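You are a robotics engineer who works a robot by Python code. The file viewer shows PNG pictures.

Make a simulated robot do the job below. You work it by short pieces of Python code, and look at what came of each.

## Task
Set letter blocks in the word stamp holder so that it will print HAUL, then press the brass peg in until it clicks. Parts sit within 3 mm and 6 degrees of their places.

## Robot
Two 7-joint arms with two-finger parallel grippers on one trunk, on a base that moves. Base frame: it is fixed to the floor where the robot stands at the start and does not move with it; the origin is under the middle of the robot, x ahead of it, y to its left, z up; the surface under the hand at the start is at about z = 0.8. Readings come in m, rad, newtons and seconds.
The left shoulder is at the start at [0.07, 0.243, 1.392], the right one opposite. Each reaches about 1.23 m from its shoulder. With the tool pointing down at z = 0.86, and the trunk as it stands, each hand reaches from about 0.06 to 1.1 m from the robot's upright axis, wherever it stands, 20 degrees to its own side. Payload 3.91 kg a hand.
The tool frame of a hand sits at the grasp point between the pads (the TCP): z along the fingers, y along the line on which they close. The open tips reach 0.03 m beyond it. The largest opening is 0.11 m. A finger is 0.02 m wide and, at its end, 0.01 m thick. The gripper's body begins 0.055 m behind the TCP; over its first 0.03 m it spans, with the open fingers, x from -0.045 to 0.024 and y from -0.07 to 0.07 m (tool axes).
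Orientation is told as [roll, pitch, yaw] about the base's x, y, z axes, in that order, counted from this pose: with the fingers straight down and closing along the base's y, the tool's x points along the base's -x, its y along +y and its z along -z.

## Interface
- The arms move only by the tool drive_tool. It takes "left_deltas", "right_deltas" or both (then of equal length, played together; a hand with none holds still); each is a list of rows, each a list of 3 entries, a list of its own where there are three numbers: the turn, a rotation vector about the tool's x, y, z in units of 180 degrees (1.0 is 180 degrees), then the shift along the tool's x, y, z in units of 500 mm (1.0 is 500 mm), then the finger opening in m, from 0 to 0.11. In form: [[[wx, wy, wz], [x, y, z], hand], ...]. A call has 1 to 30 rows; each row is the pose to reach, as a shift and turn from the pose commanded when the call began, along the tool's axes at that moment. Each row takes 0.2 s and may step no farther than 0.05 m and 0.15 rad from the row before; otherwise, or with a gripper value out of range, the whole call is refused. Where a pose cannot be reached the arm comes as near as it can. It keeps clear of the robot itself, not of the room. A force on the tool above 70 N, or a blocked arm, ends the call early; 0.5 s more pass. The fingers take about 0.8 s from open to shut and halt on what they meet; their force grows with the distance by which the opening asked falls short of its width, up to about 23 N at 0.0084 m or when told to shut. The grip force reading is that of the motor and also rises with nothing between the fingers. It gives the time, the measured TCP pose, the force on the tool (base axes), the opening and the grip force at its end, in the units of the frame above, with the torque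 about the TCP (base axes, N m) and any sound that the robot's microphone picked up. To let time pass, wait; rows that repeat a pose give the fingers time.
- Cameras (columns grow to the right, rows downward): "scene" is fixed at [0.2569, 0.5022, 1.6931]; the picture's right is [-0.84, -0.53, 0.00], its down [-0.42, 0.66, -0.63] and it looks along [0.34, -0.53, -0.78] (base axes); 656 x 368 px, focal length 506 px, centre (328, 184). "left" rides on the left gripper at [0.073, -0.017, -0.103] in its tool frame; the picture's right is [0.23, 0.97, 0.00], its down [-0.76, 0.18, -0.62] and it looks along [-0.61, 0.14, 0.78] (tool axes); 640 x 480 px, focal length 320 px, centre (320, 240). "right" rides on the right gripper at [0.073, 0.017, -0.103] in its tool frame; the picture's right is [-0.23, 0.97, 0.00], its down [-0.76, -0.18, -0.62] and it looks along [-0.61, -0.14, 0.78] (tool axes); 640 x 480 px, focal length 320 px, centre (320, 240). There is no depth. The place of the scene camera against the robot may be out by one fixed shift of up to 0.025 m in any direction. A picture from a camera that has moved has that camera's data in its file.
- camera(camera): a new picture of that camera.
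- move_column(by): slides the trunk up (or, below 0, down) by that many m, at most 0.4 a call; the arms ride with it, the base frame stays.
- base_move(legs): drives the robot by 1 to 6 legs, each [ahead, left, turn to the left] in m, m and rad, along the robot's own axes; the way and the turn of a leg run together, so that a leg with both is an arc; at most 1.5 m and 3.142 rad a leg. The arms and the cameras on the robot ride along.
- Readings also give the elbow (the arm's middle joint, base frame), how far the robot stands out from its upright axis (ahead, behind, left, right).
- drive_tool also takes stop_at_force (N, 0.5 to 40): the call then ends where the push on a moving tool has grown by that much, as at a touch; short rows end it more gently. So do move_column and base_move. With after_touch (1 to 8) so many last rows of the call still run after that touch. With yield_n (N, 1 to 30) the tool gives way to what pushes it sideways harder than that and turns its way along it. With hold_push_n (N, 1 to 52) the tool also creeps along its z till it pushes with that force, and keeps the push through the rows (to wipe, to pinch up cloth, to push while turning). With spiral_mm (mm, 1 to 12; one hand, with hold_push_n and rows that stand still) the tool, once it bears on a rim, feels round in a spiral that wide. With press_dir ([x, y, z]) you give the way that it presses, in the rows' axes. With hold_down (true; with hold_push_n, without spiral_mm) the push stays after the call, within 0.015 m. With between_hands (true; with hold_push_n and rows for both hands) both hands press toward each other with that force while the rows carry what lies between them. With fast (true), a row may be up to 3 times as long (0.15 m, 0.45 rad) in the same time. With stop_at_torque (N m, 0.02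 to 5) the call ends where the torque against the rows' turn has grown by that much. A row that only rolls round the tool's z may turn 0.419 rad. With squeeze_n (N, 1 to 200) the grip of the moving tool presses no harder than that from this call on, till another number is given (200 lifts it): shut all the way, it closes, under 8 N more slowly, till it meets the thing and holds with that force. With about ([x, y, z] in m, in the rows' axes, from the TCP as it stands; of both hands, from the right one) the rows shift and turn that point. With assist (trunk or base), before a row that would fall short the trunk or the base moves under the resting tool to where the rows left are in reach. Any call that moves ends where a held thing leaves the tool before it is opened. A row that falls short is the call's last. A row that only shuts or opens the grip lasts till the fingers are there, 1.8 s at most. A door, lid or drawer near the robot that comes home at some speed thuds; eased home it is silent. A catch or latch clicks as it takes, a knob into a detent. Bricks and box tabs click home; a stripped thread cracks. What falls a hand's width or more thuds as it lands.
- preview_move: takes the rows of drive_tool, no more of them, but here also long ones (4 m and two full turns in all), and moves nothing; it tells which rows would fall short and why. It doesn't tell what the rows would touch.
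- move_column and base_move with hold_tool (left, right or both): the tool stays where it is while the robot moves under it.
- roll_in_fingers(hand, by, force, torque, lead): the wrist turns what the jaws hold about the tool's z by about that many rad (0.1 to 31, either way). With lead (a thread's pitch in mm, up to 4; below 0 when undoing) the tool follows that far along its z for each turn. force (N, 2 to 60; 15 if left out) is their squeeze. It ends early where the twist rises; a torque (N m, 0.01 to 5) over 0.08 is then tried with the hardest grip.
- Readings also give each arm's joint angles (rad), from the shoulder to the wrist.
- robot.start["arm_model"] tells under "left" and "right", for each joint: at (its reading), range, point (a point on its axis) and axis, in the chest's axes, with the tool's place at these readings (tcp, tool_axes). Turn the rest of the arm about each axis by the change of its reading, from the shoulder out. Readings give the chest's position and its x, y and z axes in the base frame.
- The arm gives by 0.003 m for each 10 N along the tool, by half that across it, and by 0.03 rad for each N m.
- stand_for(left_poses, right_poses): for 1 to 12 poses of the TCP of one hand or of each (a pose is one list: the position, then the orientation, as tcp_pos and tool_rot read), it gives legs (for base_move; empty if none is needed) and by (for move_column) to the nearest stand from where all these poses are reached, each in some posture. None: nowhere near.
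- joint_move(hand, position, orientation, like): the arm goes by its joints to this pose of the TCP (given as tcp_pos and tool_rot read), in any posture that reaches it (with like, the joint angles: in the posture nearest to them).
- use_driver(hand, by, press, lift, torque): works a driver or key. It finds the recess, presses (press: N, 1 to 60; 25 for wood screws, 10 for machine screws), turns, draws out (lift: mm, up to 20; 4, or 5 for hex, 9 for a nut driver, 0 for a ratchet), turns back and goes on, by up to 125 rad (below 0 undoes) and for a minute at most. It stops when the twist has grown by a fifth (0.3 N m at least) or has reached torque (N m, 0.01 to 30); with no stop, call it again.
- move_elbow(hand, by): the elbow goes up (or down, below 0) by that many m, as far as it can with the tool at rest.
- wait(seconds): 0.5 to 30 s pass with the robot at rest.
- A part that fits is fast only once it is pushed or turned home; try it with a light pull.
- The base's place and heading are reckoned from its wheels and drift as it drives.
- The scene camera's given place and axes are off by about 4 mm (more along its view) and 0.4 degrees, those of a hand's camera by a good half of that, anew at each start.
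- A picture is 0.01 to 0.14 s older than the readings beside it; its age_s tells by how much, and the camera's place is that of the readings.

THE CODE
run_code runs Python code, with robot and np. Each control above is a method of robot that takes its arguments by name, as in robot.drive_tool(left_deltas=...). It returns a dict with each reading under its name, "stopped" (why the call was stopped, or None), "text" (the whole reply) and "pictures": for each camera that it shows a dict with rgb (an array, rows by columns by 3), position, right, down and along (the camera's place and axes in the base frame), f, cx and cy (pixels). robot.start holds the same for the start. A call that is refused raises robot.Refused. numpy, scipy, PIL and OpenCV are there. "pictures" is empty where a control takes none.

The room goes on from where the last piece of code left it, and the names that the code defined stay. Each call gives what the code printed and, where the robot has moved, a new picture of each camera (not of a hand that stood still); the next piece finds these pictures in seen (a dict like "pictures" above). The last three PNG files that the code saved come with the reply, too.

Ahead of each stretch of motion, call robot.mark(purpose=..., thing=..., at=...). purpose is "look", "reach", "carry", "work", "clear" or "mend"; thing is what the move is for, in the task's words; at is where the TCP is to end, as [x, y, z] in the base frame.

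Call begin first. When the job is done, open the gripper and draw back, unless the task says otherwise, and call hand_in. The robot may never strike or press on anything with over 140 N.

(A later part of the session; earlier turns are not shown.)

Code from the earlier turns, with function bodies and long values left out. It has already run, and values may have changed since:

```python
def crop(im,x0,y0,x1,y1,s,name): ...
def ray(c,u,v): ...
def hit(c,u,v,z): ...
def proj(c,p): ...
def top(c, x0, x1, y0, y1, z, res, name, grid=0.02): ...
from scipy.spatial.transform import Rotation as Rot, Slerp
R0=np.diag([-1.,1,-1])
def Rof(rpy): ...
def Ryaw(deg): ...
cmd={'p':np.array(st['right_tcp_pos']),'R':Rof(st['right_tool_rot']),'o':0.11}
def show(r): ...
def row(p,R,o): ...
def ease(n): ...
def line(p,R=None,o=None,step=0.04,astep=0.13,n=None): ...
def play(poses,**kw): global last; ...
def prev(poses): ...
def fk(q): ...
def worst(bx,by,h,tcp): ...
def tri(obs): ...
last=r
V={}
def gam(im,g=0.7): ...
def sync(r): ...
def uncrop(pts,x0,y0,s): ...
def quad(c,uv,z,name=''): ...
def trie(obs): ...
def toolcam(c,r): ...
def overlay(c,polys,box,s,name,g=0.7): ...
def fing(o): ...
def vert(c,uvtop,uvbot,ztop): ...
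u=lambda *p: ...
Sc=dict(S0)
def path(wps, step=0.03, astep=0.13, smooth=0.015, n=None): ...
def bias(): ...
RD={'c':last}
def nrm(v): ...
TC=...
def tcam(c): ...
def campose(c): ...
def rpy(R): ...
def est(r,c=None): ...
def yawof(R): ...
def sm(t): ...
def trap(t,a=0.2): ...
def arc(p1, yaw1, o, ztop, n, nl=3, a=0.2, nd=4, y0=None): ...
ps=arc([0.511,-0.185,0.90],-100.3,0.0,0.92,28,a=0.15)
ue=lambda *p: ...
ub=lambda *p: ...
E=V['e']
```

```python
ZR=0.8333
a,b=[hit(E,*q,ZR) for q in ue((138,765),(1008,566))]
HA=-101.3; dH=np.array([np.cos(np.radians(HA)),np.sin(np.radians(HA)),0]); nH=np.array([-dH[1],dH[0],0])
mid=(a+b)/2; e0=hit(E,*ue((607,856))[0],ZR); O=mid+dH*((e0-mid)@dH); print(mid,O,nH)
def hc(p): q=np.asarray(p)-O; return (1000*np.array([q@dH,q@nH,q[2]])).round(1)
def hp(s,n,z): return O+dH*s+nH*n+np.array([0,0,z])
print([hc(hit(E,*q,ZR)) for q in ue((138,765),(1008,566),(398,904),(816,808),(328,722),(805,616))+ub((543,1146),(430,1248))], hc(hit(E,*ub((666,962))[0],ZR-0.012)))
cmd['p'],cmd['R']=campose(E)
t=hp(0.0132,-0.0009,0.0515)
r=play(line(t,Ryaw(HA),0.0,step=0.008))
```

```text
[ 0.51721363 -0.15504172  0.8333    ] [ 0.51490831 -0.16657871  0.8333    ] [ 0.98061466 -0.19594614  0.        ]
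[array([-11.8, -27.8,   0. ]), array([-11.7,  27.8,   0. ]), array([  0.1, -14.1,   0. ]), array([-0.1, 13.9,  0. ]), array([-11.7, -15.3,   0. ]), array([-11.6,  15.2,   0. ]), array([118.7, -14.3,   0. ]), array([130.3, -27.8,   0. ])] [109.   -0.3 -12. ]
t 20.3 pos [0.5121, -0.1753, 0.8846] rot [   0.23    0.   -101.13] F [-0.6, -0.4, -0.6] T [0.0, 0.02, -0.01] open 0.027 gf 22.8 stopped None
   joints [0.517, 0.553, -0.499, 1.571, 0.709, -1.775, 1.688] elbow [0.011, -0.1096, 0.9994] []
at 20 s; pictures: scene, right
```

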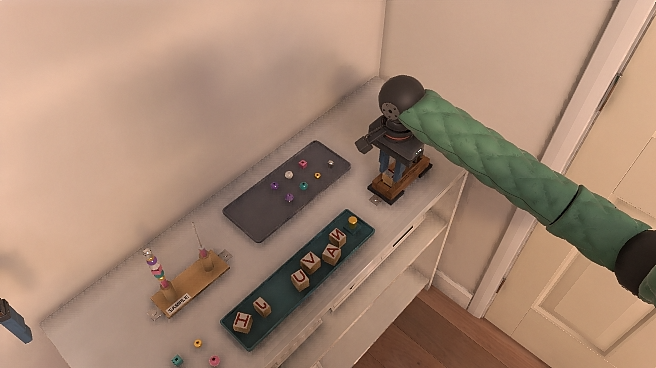

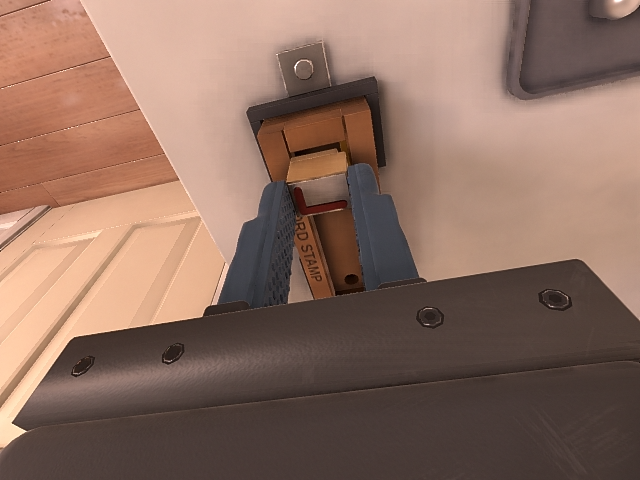

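```python
V['f']=seen['right']; RD['f']=last; F=V['f']
print(t,campose(F)[0],hc(campose(F)[0]),rpy(campose(F)[1]))
def holder_polys():
    return [([hp(s,n,0) for s,n in[(-.0117,-.0278),(-.0117,.0278),(.1303,.0278),(.1303,-.0278),(-.0117,-.0278)]],'cyan'),([hp(s,n,0) for s,n in[(0,-.014),(0,.014),(.1187,.014),(.1187,-.014),(0,-.014)]],'cyan')]
overlay(F,holder_polys(),(240,70,395,200),8,'a.png')
crop(gam(F['rgb']),240,70,395,200,8,'b.png')
def fkb(r):
    p,R,_=fk(r['right_joint angles']); C=np.array(r['chest axes']).T
    return np.array(r['chest position'])+C@p
for k in 'cdef': print(k,fkb(RD[k]).round(4),RD[k]['right_tcp_pos'],campose(V[k])[0].round(4),RD[k]['chest position'])
```

```text
[ 0.51143927 -0.17934647  0.8848    ] [ 0.5100411  -0.17787733  0.8845945 ] [12.  -2.6 51.3] [ 2.3000e-01 -5.0000e-02 -1.0114e+02]
c [0.5701 0.1809 0.8663] [0.5777, 0.1786, 0.8591] [0.5772 0.1779 0.8591] [-0.0161, 0.4952, 1.3924]
d [0.5702 0.184  0.8654] [0.5784, 0.1824, 0.8584] [0.5763 0.1821 0.8588] [-0.0163, 0.4953, 1.3924]
e [ 0.5049 -0.184   0.9075] [0.5116, -0.186, 0.9003] [ 0.5109 -0.1878  0.9007] [-0.0168, 0.4933, 1.3929]
f [ 0.5049 -0.174   0.8911] [0.5121, -0.1753, 0.8846] [ 0.51   -0.1779  0.8846] [-0.0167, 0.4934, 1.3929]
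at 20 s; pictures: a.png, b.png
```

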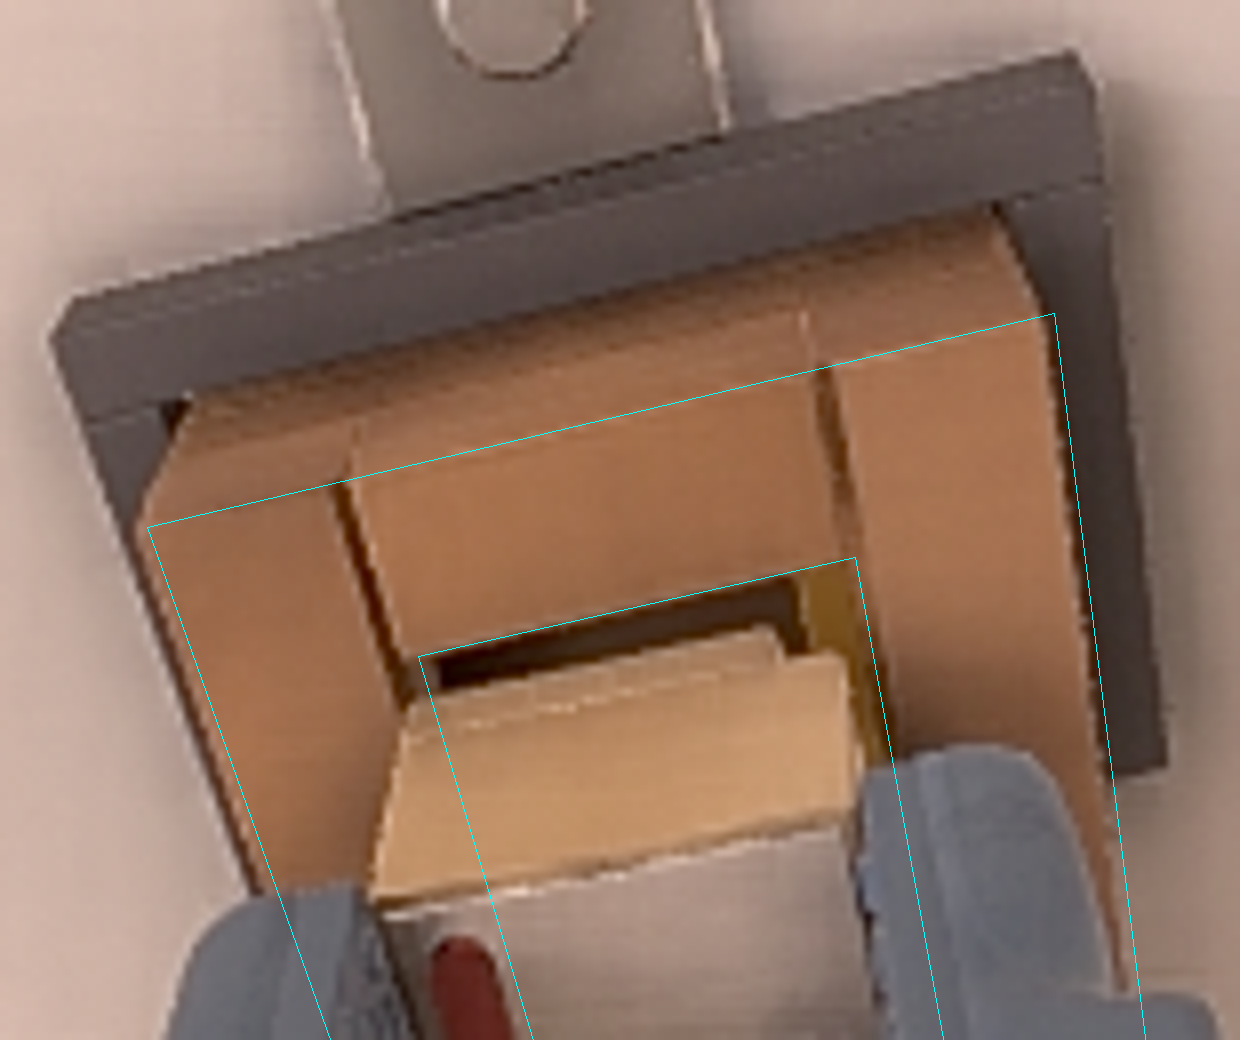

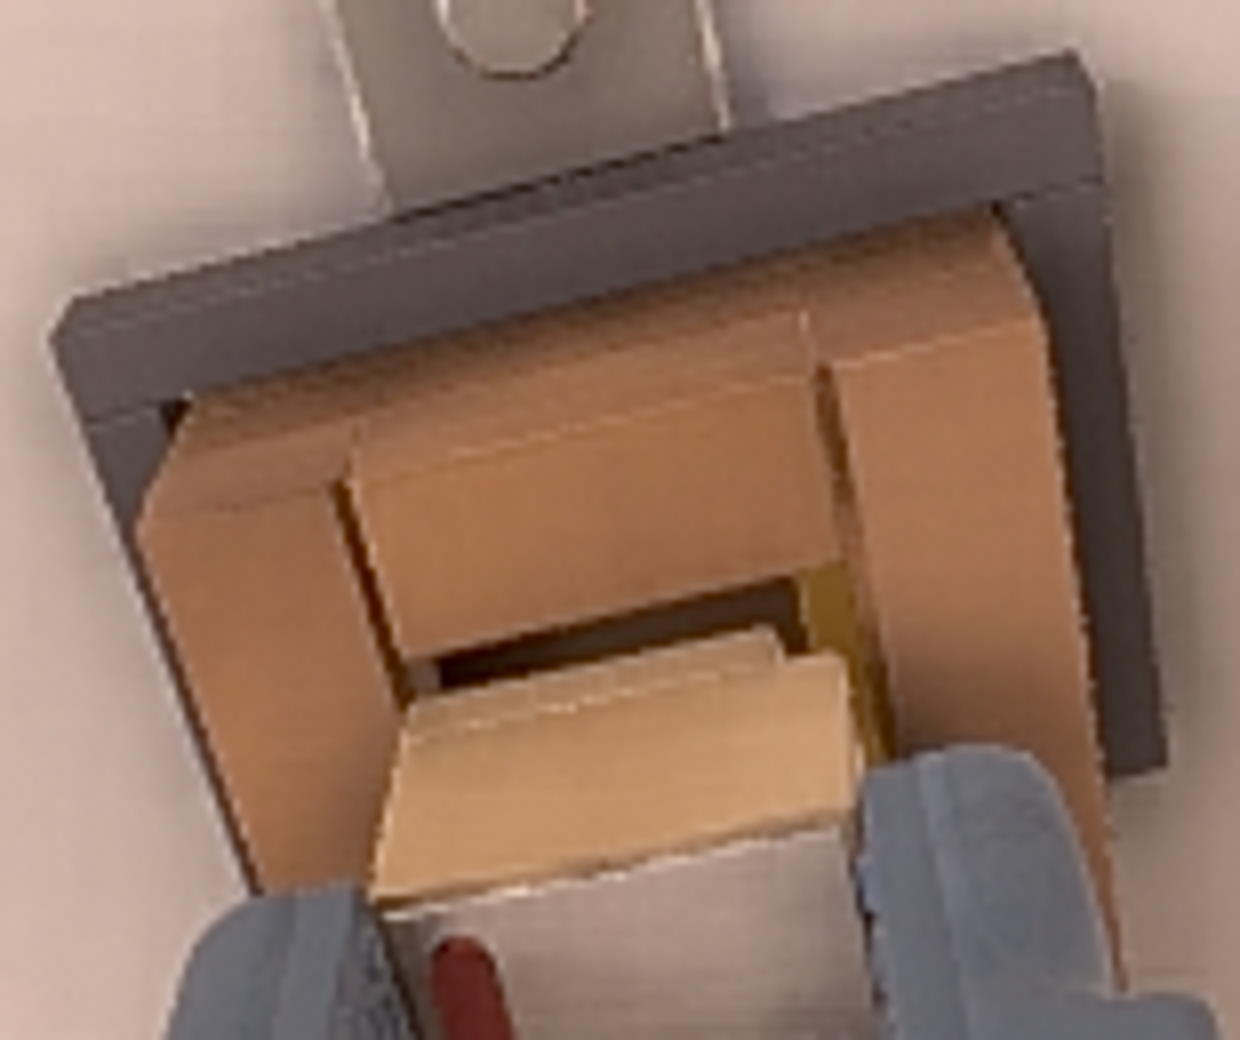

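```python
cmd['p'],cmd['R']=campose(F); cmd['p']=cmd['p']+nH*0.0006
RH=Ryaw(HA)
ps=[(hp(0.0132,-0.0008,z),RH,0.0) for z in (0.0505,0.048,0.045,0.041,0.038,0.036,0.0345,0.033,0.0315)]
r=play(ps,stop_at_force=3.0); print(hc(r['right_tcp_pos']))
```

```text
t 22.1 pos [0.5128, -0.1772, 0.8725] rot [  -0.23    0.29 -101.53] F [0.5, -1.0, 1.3] T [0.0, 0.04, -0.02] open 0.027 gf 23.1 stopped stopped in row 7 (right hand): the force on the tool changed by as much as was asked; the commanded pose now lies on the row's line, as far along as the tool got
   joints [0.515, 0.545, -0.499, 1.546, 0.703, -1.765, 1.684] elbow [0.0163, -0.1069, 0.9988] []
[10.8  0.  39.2]
at 22 s; pictures: scene, right
```

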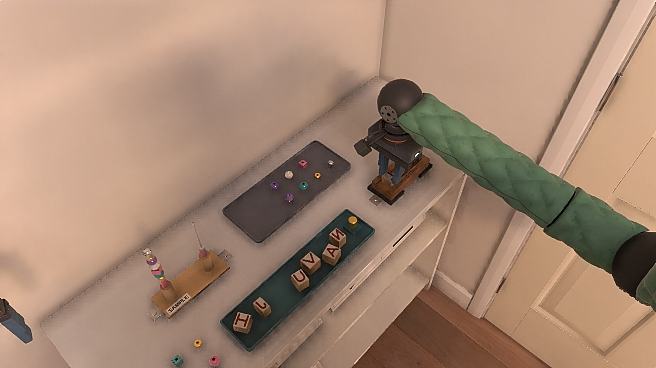

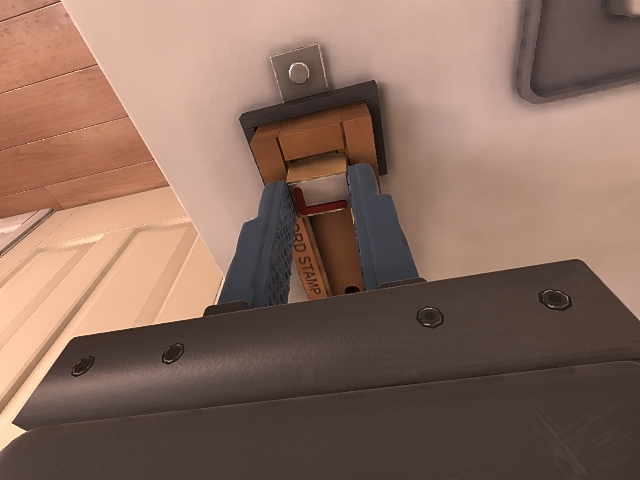

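```python
V['g']=seen['right']; RD['g']=last; G=V['g']
print(campose(G)[0],hc(campose(G)[0]),rpy(campose(G)[1]))
overlay(G,holder_polys(),(235,70,395,225),8,'a.png')
crop(gam(G['rgb']),270,135,370,225,12,'b.png')
```

```text
[ 0.51193302 -0.17798014  0.87053437] [11.8 -0.7 37.2] [  -0.16    0.25 -101.59]
at 22 s; pictures: a.png, b.png
```

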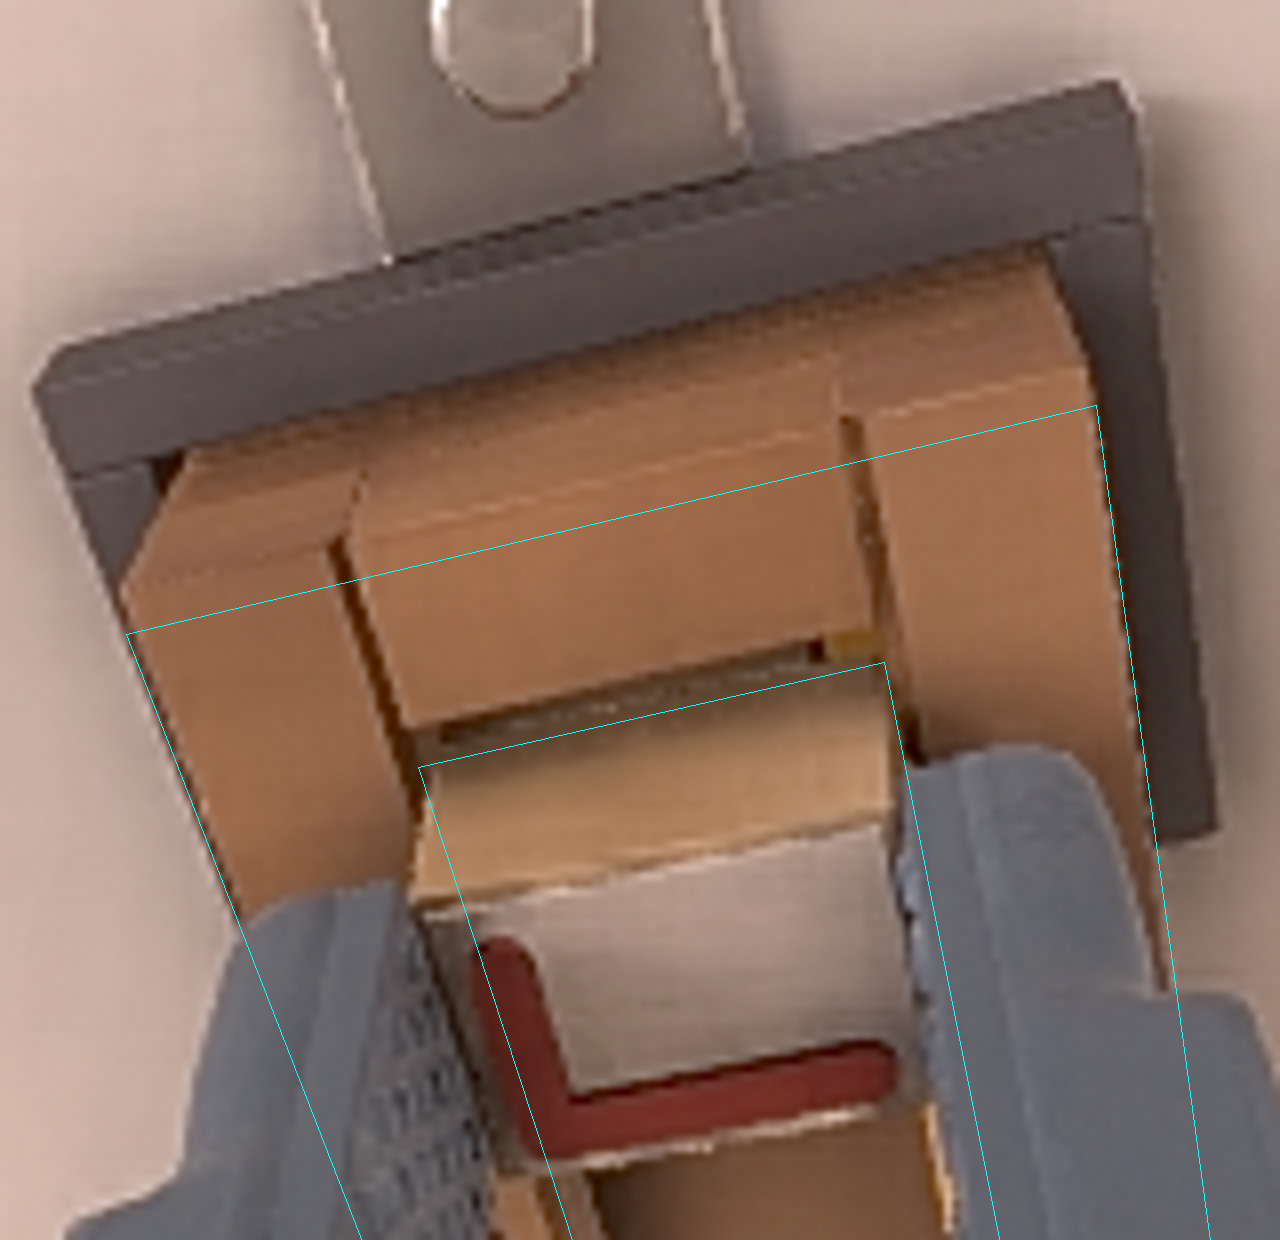

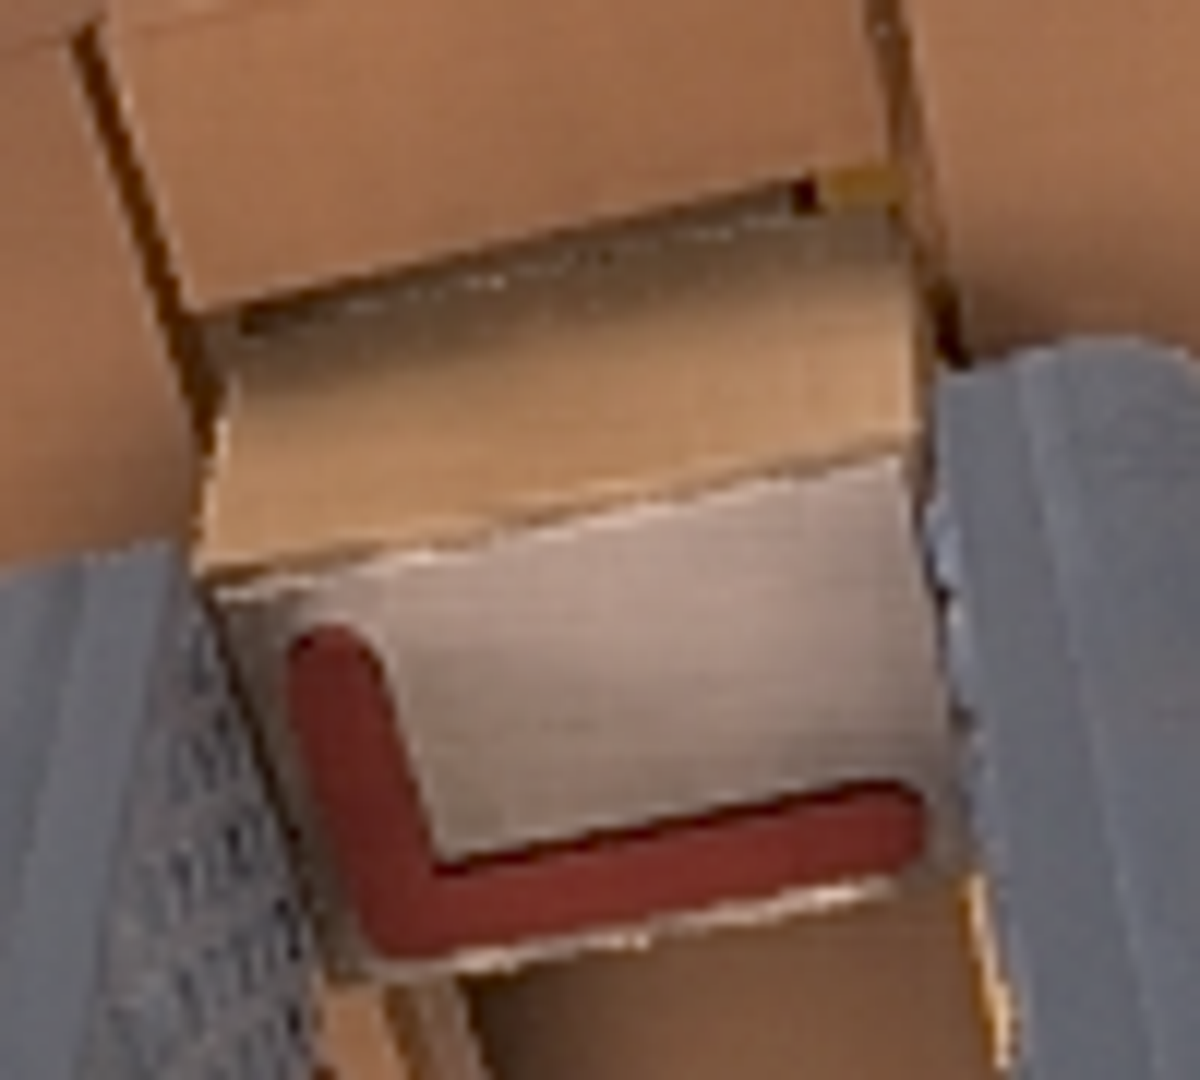

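```python
from scipy.optimize import least_squares
def loc(c,pts3,uvs,sig=0.0012):
    pts3=np.array(pts3);uvs=np.array(uvs)
    def f(x):
        d=dict(c);d['position']=c['position']+x
        return np.r_[((proj(d,pts3)-uvs)/0.4).ravel(),x/sig]
    s=least_squares(f,np.zeros(3),x_scale=1e-3); d=dict(c); d['position']=c['position']+s.x
    print('shift',(s.x*1000).round(1),'res',(s.fun[:-3]*0.4).round(1),'tcp in holder',hc(campose(d)[0]),rpy(campose(d)[1])); return d
G2=loc(G,[hp(-.0117,-.0278,0),hp(-.0117,.0278,0),hp(-.0117,-.0153,0),hp(-.0117,.0153,0)],uncrop([(118,592),(1088,365),(328,543),(860,417)],235,70,8))
cmd['p'],cmd['R']=campose(G2)
p0=cmd['p'].copy()
ps=[(p0-dH*s,cmd['R'],0.0) for s in (0.001,0.002,0.003,0.0038,0.0046)]
r=play(ps,stop_at_force=2.5); print(hc(r['right_tcp_pos']))
```

```text
shift [-0.4 -1.9  1.3] res [ 0.1  0.3  0.  -0.3 -0.1  0.2  0.   0. ] tcp in holder [13.7 -0.7 38.6] [  -0.16    0.25 -101.59]
t 23.7 pos [0.5137, -0.1737, 0.8728] rot [  -0.11    0.17 -101.53] F [0.3, -1.5, 0.2] T [-0.05, 0.02, 0.0] open 0.027 gf 23.2 stopped None
   joints [0.513, 0.541, -0.501, 1.552, 0.7, -1.766, 1.689] elbow [0.0136, -0.1062, 0.995] []
[ 7.2  0.2 39.5]
at 24 s; pictures: scene, right
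```

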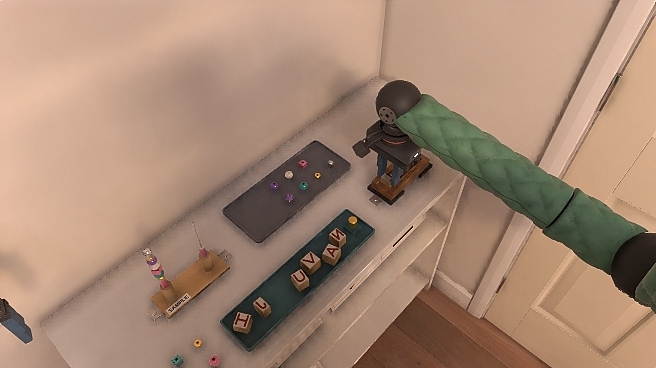

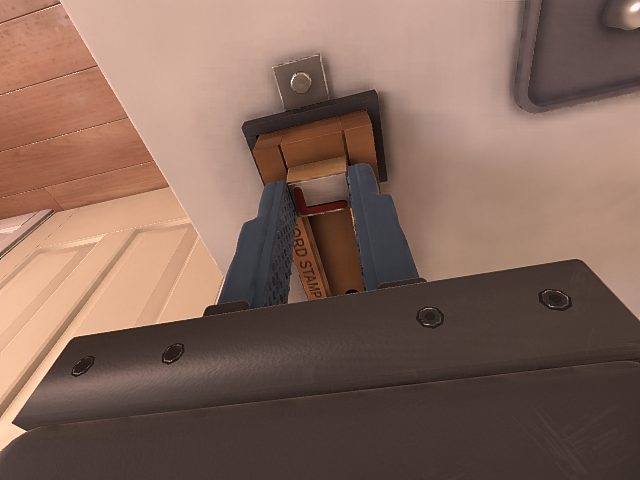

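```python
V['h']=seen['right']; RD['h']=last; G=V['h']
print(campose(G)[0],hc(campose(G)[0]),rpy(campose(G)[1]))
crop(gam(G['rgb']),235,70,395,225,8,'a.png')
crop(gam(seen['scene']['rgb']),210,195,390,360,6,'b.png')
```

```text
[ 0.5145002 -0.1744599  0.8723357] [ 7.8  1.1 39. ] [-7.0000e-02  2.2000e-01 -1.0157e+02]
at 24 s; pictures: a.png, b.png
```

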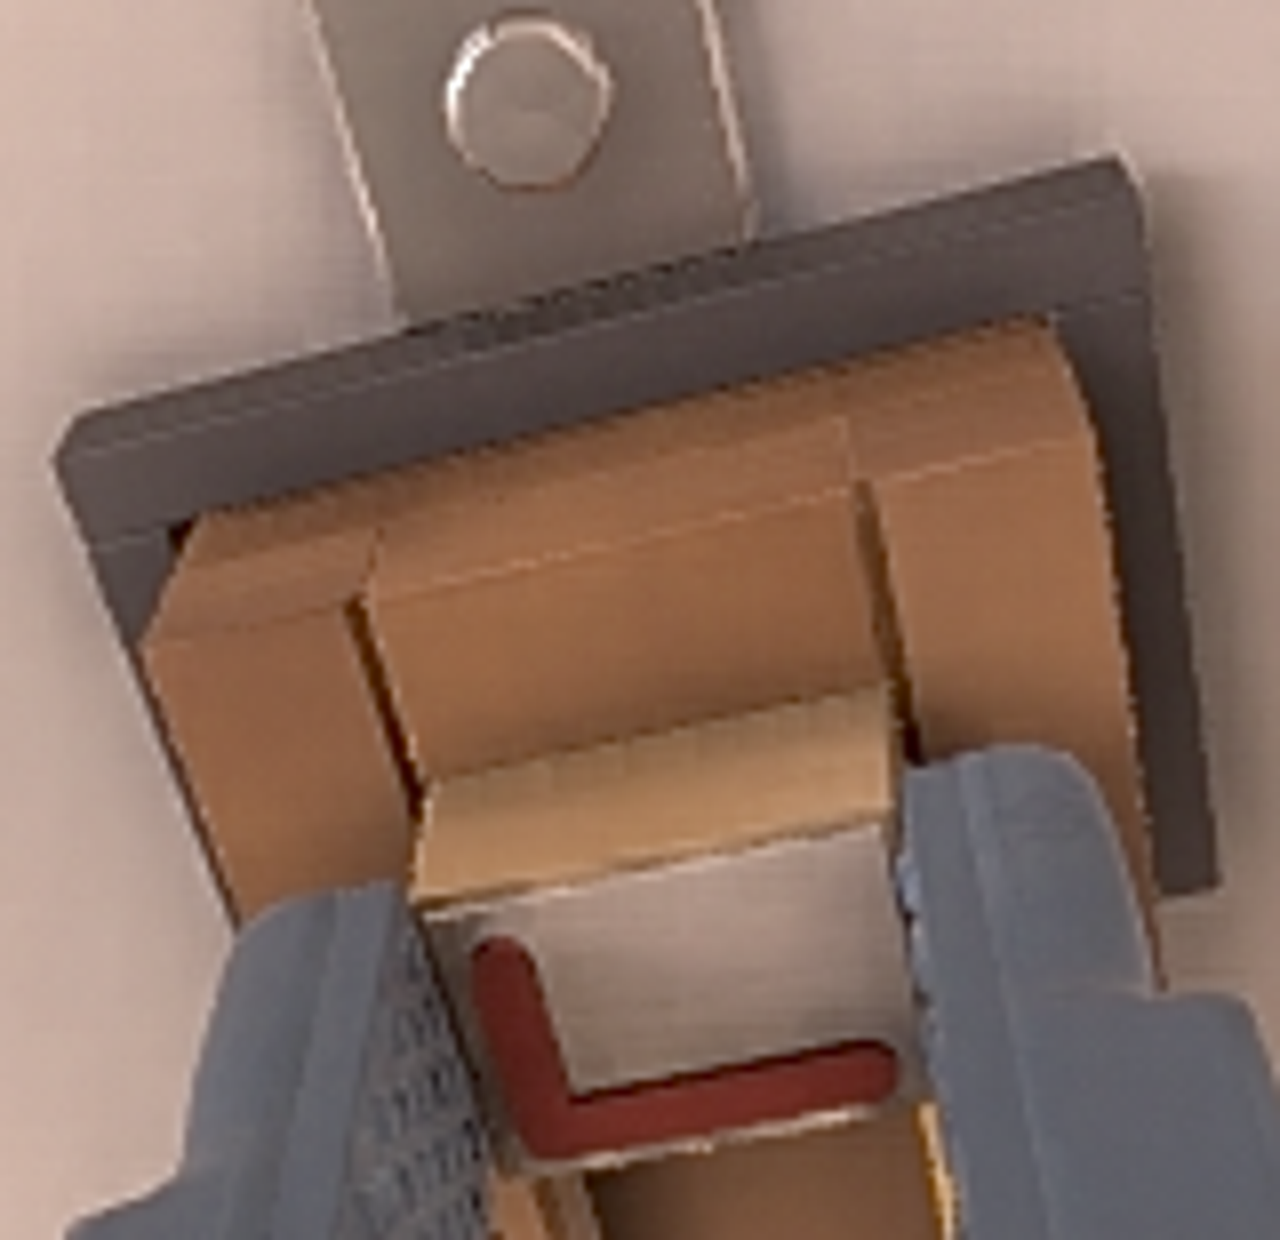

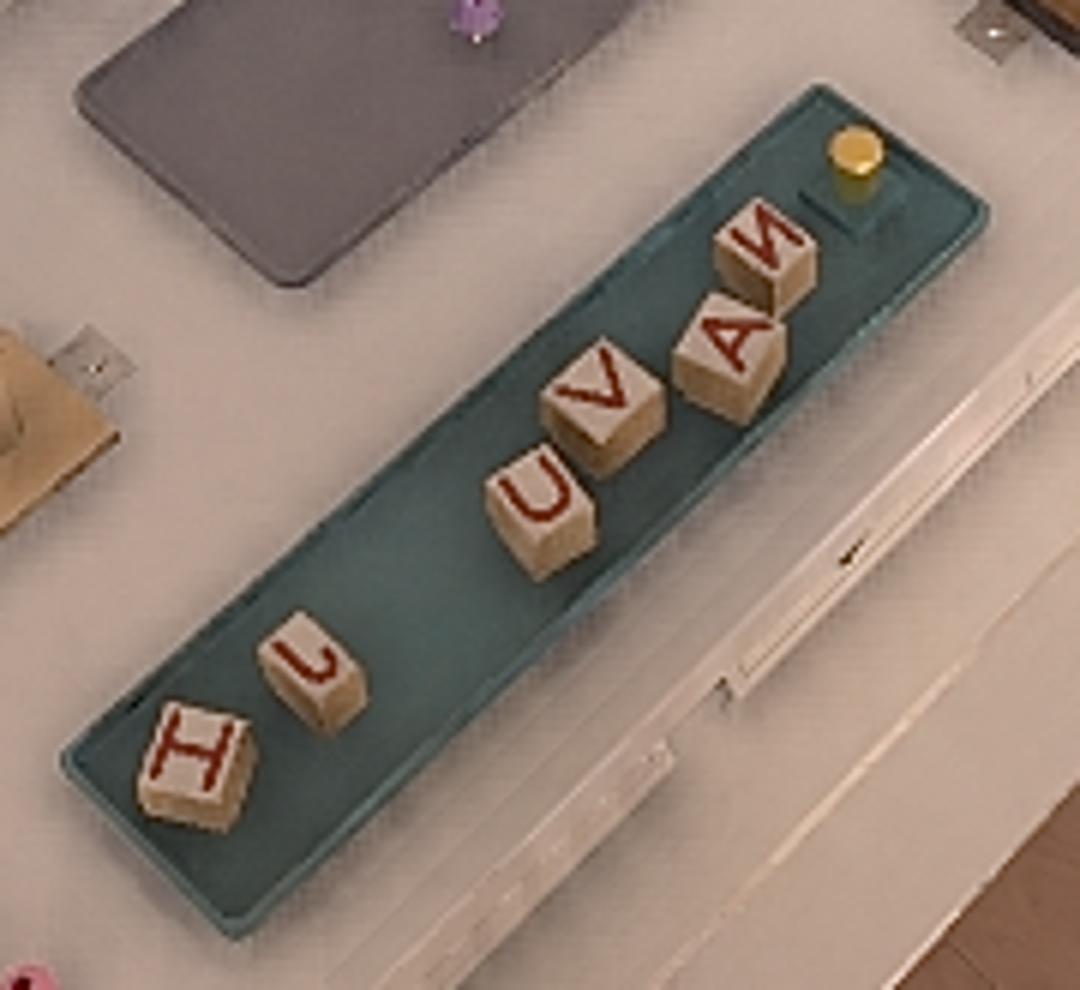

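```python
G2=loc(G,[hp(-.0117,-.0278,0),hp(-.0117,.0278,0),hp(-.0117,-.0153,0),hp(-.0117,.0153,0)],uncrop([(140,650),(1095,428),(345,601),(873,479)],235,70,8))
pegtop,e=trie([(V['a'],*uncrop([(186,782)],110,65,6)[0]),(Sc,*uncrop([(856,150)],210,195,6)[0])]); print('peg',pegtop,e)
cmd['p'],cmd['R']=campose(G2)
robot.mark(purpose='clear',thing='letter block L',at=(cmd['p']+[0,0,0.03]).tolist())
r=play([(cmd['p'],cmd['R'],0.044)])
gU=np.array([0.5475,0.1275,0.858])
robot.mark(purpose='reach',thing='letter block U',at=gU.tolist())
r=play(arc(gU+[0,0,0.022],-112.3,0.044,0.91,14,nl=3,nd=5))
```

```text
shift [-2.2 -1.8 -0.1] res [ 0.1  0.1 -0.  -0.2  0.1  0.2 -0.3  0. ] tcp in holder [10.  -0.7 38.9] [-7.0000e-02  2.2000e-01 -1.0157e+02]
peg [ 0.52589926 -0.03267568  0.84786198] [array([-0. , -0.6]), array([-0. , -0.2])]
t 24.5 pos [0.5132, -0.1722, 0.8719] rot [  -0.23    0.11 -101.53] F [0.2, 0.8, 0.4] T [0.03, 0.02, 0.0] open 0.0442 gf 0.1 stopped None
   joints [0.513, 0.541, -0.503, 1.552, 0.698, -1.766, 1.691] elbow [0.0179, -0.1075, 0.9941] []
max step 0.04 0.021
t 27.8 pos [0.5504, 0.1305, 0.8783] rot [   0.     -0.34 -111.96] F [0.3, -0.5, 0.7] T [-0.01, 0.01, 0.05] open 0.0442 gf 0.0 stopped None
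   joints [0.524, 0.354, -0.819, 1.782, 0.628, -1.862, 2.332] elbow [0.0821, -0.028, 0.9602] []
at 28 s; pictures: scene, right
```

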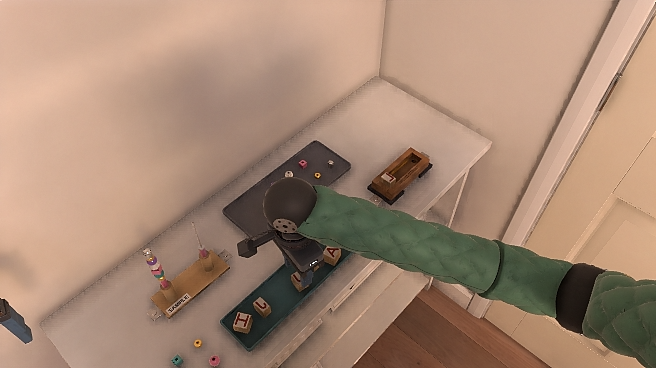

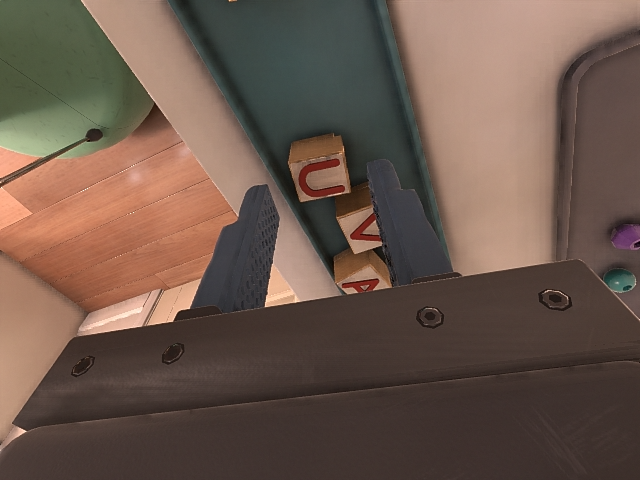

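```python
V['i']=seen['right']; RD['i']=last
crop(gam(V['i']['rgb']),270,120,370,220,10,'a.png')
```

```text
at 28 s; pictures: a.png
```

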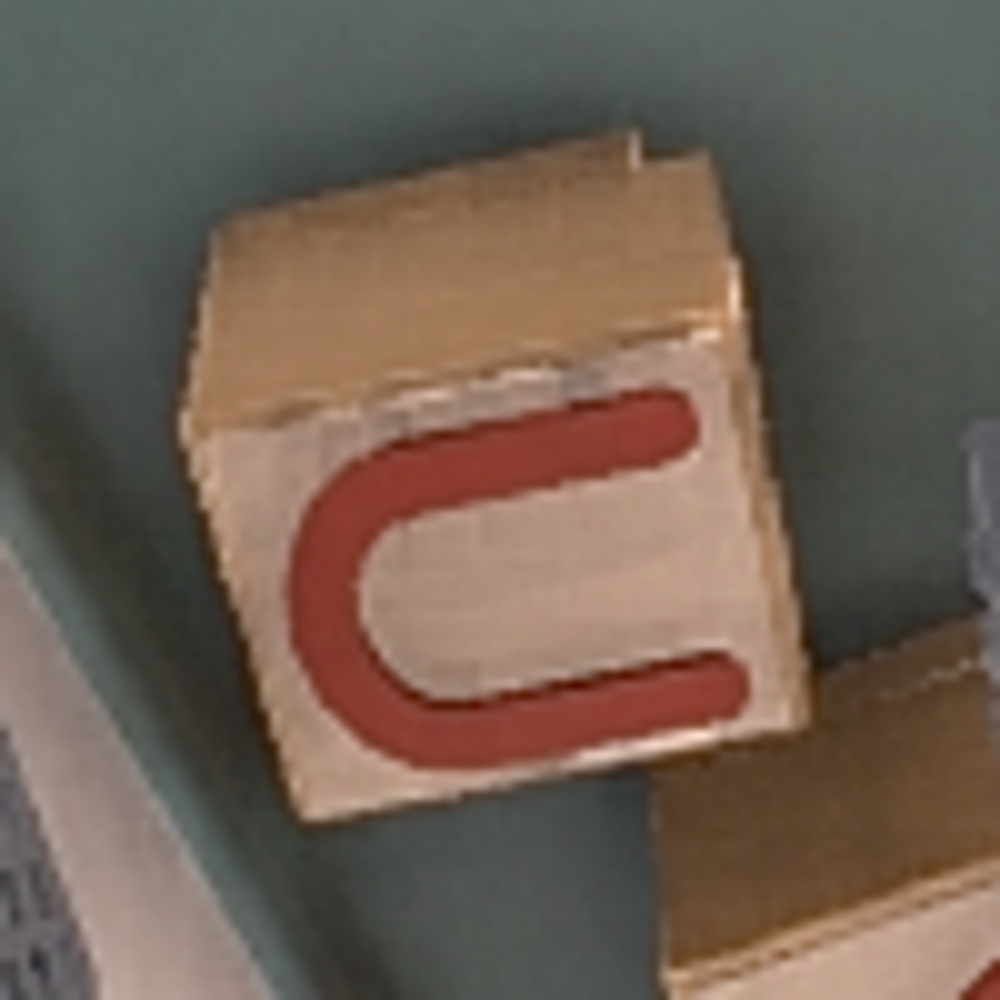

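```python
def blocktool(uv,zguess):
    # corners: near-foot, near-head, far-head, far-foot; block is 27 mm long
    for z in (zguess-0.002,zguess,zguess+0.002): quad(TC,uv,z,'tool')
    Q=np.array([hit(TC,a,b,zguess) for a,b in uv]); e=(Q[1]-Q[0])+(Q[2]-Q[3]); f=(Q[0]-Q[3])+(Q[1]-Q[2])
    ang=(np.degrees(np.arctan2(e[1],e[0]))-90+np.degrees(np.arctan2(f[1],f[0])))/2
    return Q.mean(0),ang
Ui=uncrop([(179,425),(744,310),(811,727),(300,827)],270,120,10)
cmd['p'],cmd['R']=est(last,V['i']); print(cmd['p'])
ctr,ang=blocktool(Ui,cmd['p'][2]-0.8362); print(ctr,ang)
def grasp_from(ctr,ang,depth=0.0218):
    pw=cmd['p']+cmd['R']@(ctr-np.array([0,0.0008,0])); Rg=Ryaw(yawof(cmd['R'])-ang)
    return pw+[0,0,depth],Rg
g,Rg=grasp_from(ctr,ang); print(g,yawof(Rg))
assert np.linalg.norm(g-gU)<0.008
ps=line(g,Rg,0.044,step=0.008)
r=play(ps+[(g,Rg,0.0)])
```

```text
[0.54952082 0.12973996 0.87850151]
tool ctr [0.0001 0.0003 0.0403] len [27.4 22.8 27.1 23.1] ang [  91.  -178.2  -89.6    0.9]
tool ctr [-0.0009  0.0001  0.0423] len [27.8 23.1 27.4 23.4] ang [  91.  -178.2  -89.6    0.9]
tool ctr [-0.0019 -0.0001  0.0443] len [28.2 23.4 27.8 23.7] ang [  91.  -178.2  -89.6    0.9]
[-8.91916872e-04  9.96052435e-05  4.23015088e-02] 1.0241819532683167
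[0.54839436 0.12893093 0.85800753] -112.92656135582251
t 29.7 pos [0.5474, 0.1301, 0.8582] rot [   0.      0.17 -113.27] F [0.7, 0.3, 1.2] T [0.0, 0.01, 0.0] open 0.0267 gf 22.8 stopped None
   joints [0.501, 0.353, -0.813, 1.759, 0.613, -1.827, 2.335] elbow [0.0724, -0.0217, 0.952] []
at 30 s; pictures: scene, right
```

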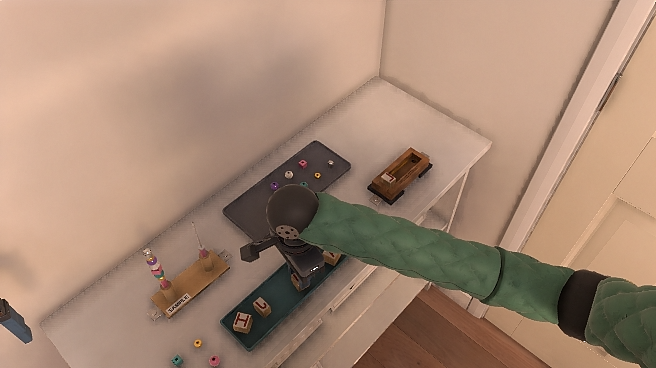

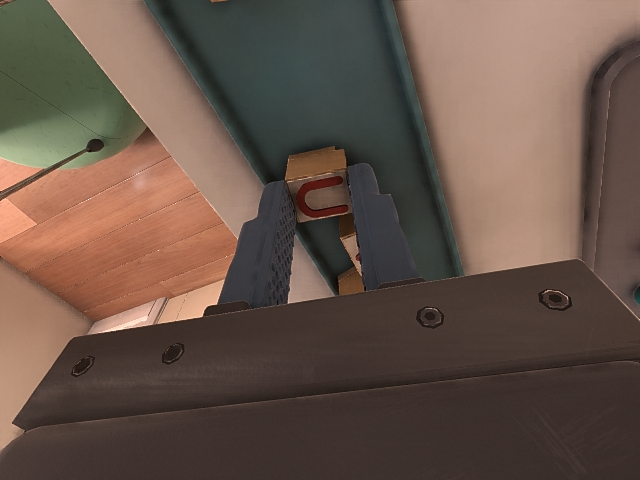

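```python
V['j']=seen['right']; RD['j']=last
cmd['p'],cmd['R']=est(last,V['j'])
def arc2(p1,yaw1,o,ztop,n,nl=3,ne=2,nd=5,a=0.2,y0=None):
    p0=cmd['p'].copy(); y0=yawof(cmd['R']) if y0 is None else y0; p1=np.array(p1,float); out=[]
    for i in range(1,n+1):
        t=(i-nl)/(n-nl-ne); s=float(trap(t,0.3)); w=float(trap(t,a))
        p=p0+(p1-p0)*s
        p[2]=p0[2]+(ztop-p0[2])*sm(i/(nl+2))+(p1[2]-ztop)*sm((i-(n-nd))/nd)
        out.append((p,Ryaw(y0+(yaw1-y0)*w),o))
    d=[np.linalg.norm(b[0]-a_[0]) for a_,b in zip([(p0,)]+out,out)]
    an=[Rot.from_matrix(a_[1].T@b[1]).magnitude() for a_,b in zip([(0,cmd['R'])]+out,out)]
    print('max step',round(max(d),3),round(max(an),3)); return out
ps=arc2(hp(0.038,-0.0007,0.054),HA,0.0,0.92,18,nd=4)
print([hc(q[0]) for q in ps[-6:]])
robot.mark(purpose='carry',thing='letter block U',at=hp(0.031,0,0.0385).tolist())
r=play(ps)
```

```text
max step 0.037 0.02
[array([-4.3, -3.9, 86.7]), array([19.2, -2.1, 86.7]), array([33.3, -1.1, 81.6]), array([38. , -0.7, 70.4]), array([38. , -0.7, 59.1]), array([38. , -0.7, 54. ])]
t 33.6 pos [0.507, -0.2025, 0.8867] rot [  -0.17    0.   -101.47] F [-1.0, 0.5, -0.4] T [0.03, -0.01, 0.0] open 0.0267 gf 23.4 stopped None
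   joints [0.67, 0.719, -0.78, 1.536, 0.932, -1.625, 1.794] elbow [0.0012, -0.183, 1.0812] []
at 34 s; pictures: scene, right
```

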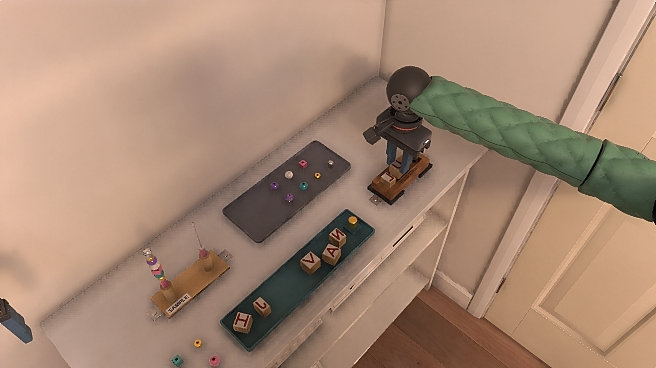

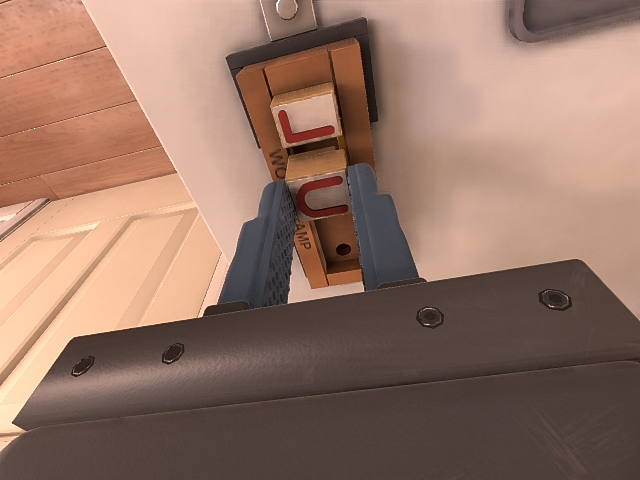

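```python
V['k']=seen['right']; RD['k']=last; G=V['k']
print(hc(last['right_tcp_pos']),hc(campose(G)[0]),rpy(campose(G)[1]))
crop(gam(G['rgb']),230,45,390,230,7,'a.png')
```

```text
[36.8 -0.7 53.4] [38.7  0.8 52.6] [-1.100e-01 -7.000e-02 -1.014e+02]
at 34 s; pictures: a.png
```

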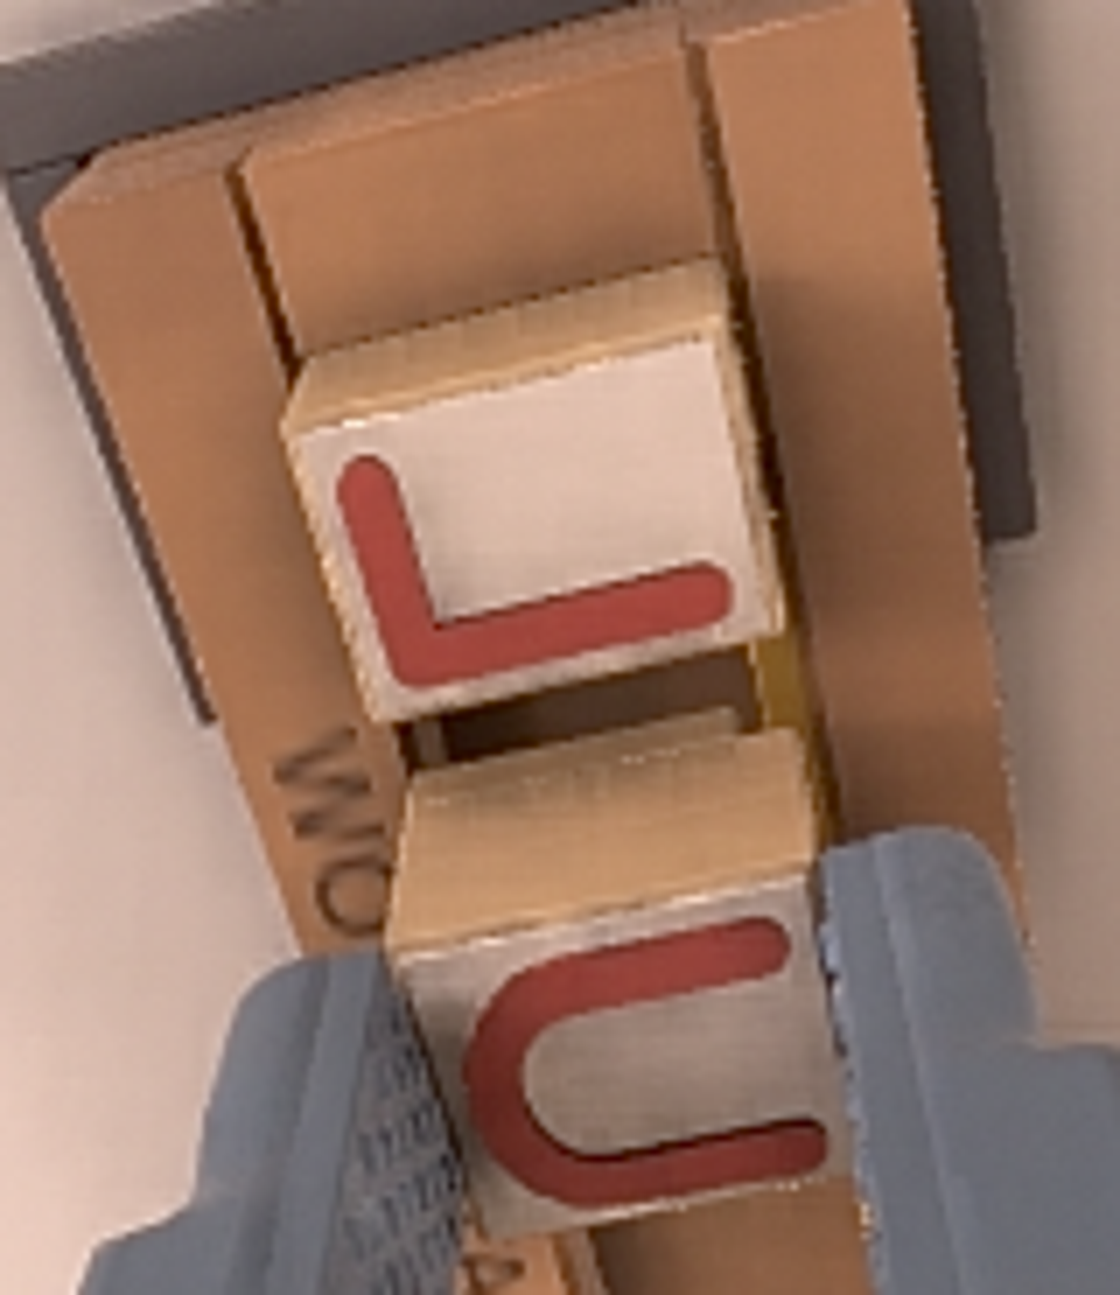

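```python
uk=lambda *p: uncrop(p,230,45,7)
G2=loc(G,[hp(-.0117,-.0278,0),hp(-.0117,-.0153,0),hp(-.0117,.0153,0),hp(.1303,-.0278,0)],uk((38,213),(225,167),(702,46))+[(311.5,288.5)])
print('L top',[hc(hit(G2,*q,ZR+0.0162)) for q in uk((279,420),(731,309),(785,632),(374,725))])
print('L h',vert(G2,*uk((302,360),(279,420)),ZR))
print('U',[hit(TC,*q,0.022).round(4) for q in uk((384,945),(812,858),(500,1236))],[hit(TC,*q,0.047).round(4) for q in uk((413,774),(735,706))])
def blockpoly(c,x0,x1,z):
    p,R=campose(c); return ([p+R@np.array([x,y+0.0008,z]) for x,y in[(x0,-.0135),(x0,.0135),(x1,.0135),(x1,-.0135),(x0,-.0135)]],'yellow')
overlay(G2,holder_polys(),(230,30,390,300),5,'a.png')
```

```text
shift [-1.6 -0.1  2. ] res [-0.   0.8 -0.2  0.2 -0.6 -0.8  1.3  0. ] tcp in holder [39.  -0.8 54.6] [-1.100e-01 -7.000e-02 -1.014e+02]
L top [array([ -0.3, -13.4,  16.2]), array([-0.2, 14.4, 16.2]), array([19.4, 13.9, 16.2]), array([ 19.3, -13.5,  16.2])]
L h (np.float64(-0.0132), np.float64(0.3))
U [array([ 0.0122, -0.0129,  0.022 ]), array([0.0119, 0.014 , 0.022 ]), array([-0.0108, -0.0117,  0.022 ])] [array([ 0.0124, -0.0129,  0.047 ]), array([0.0121, 0.0102, 0.047 ])]
at 34 s; pictures: a.png
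```

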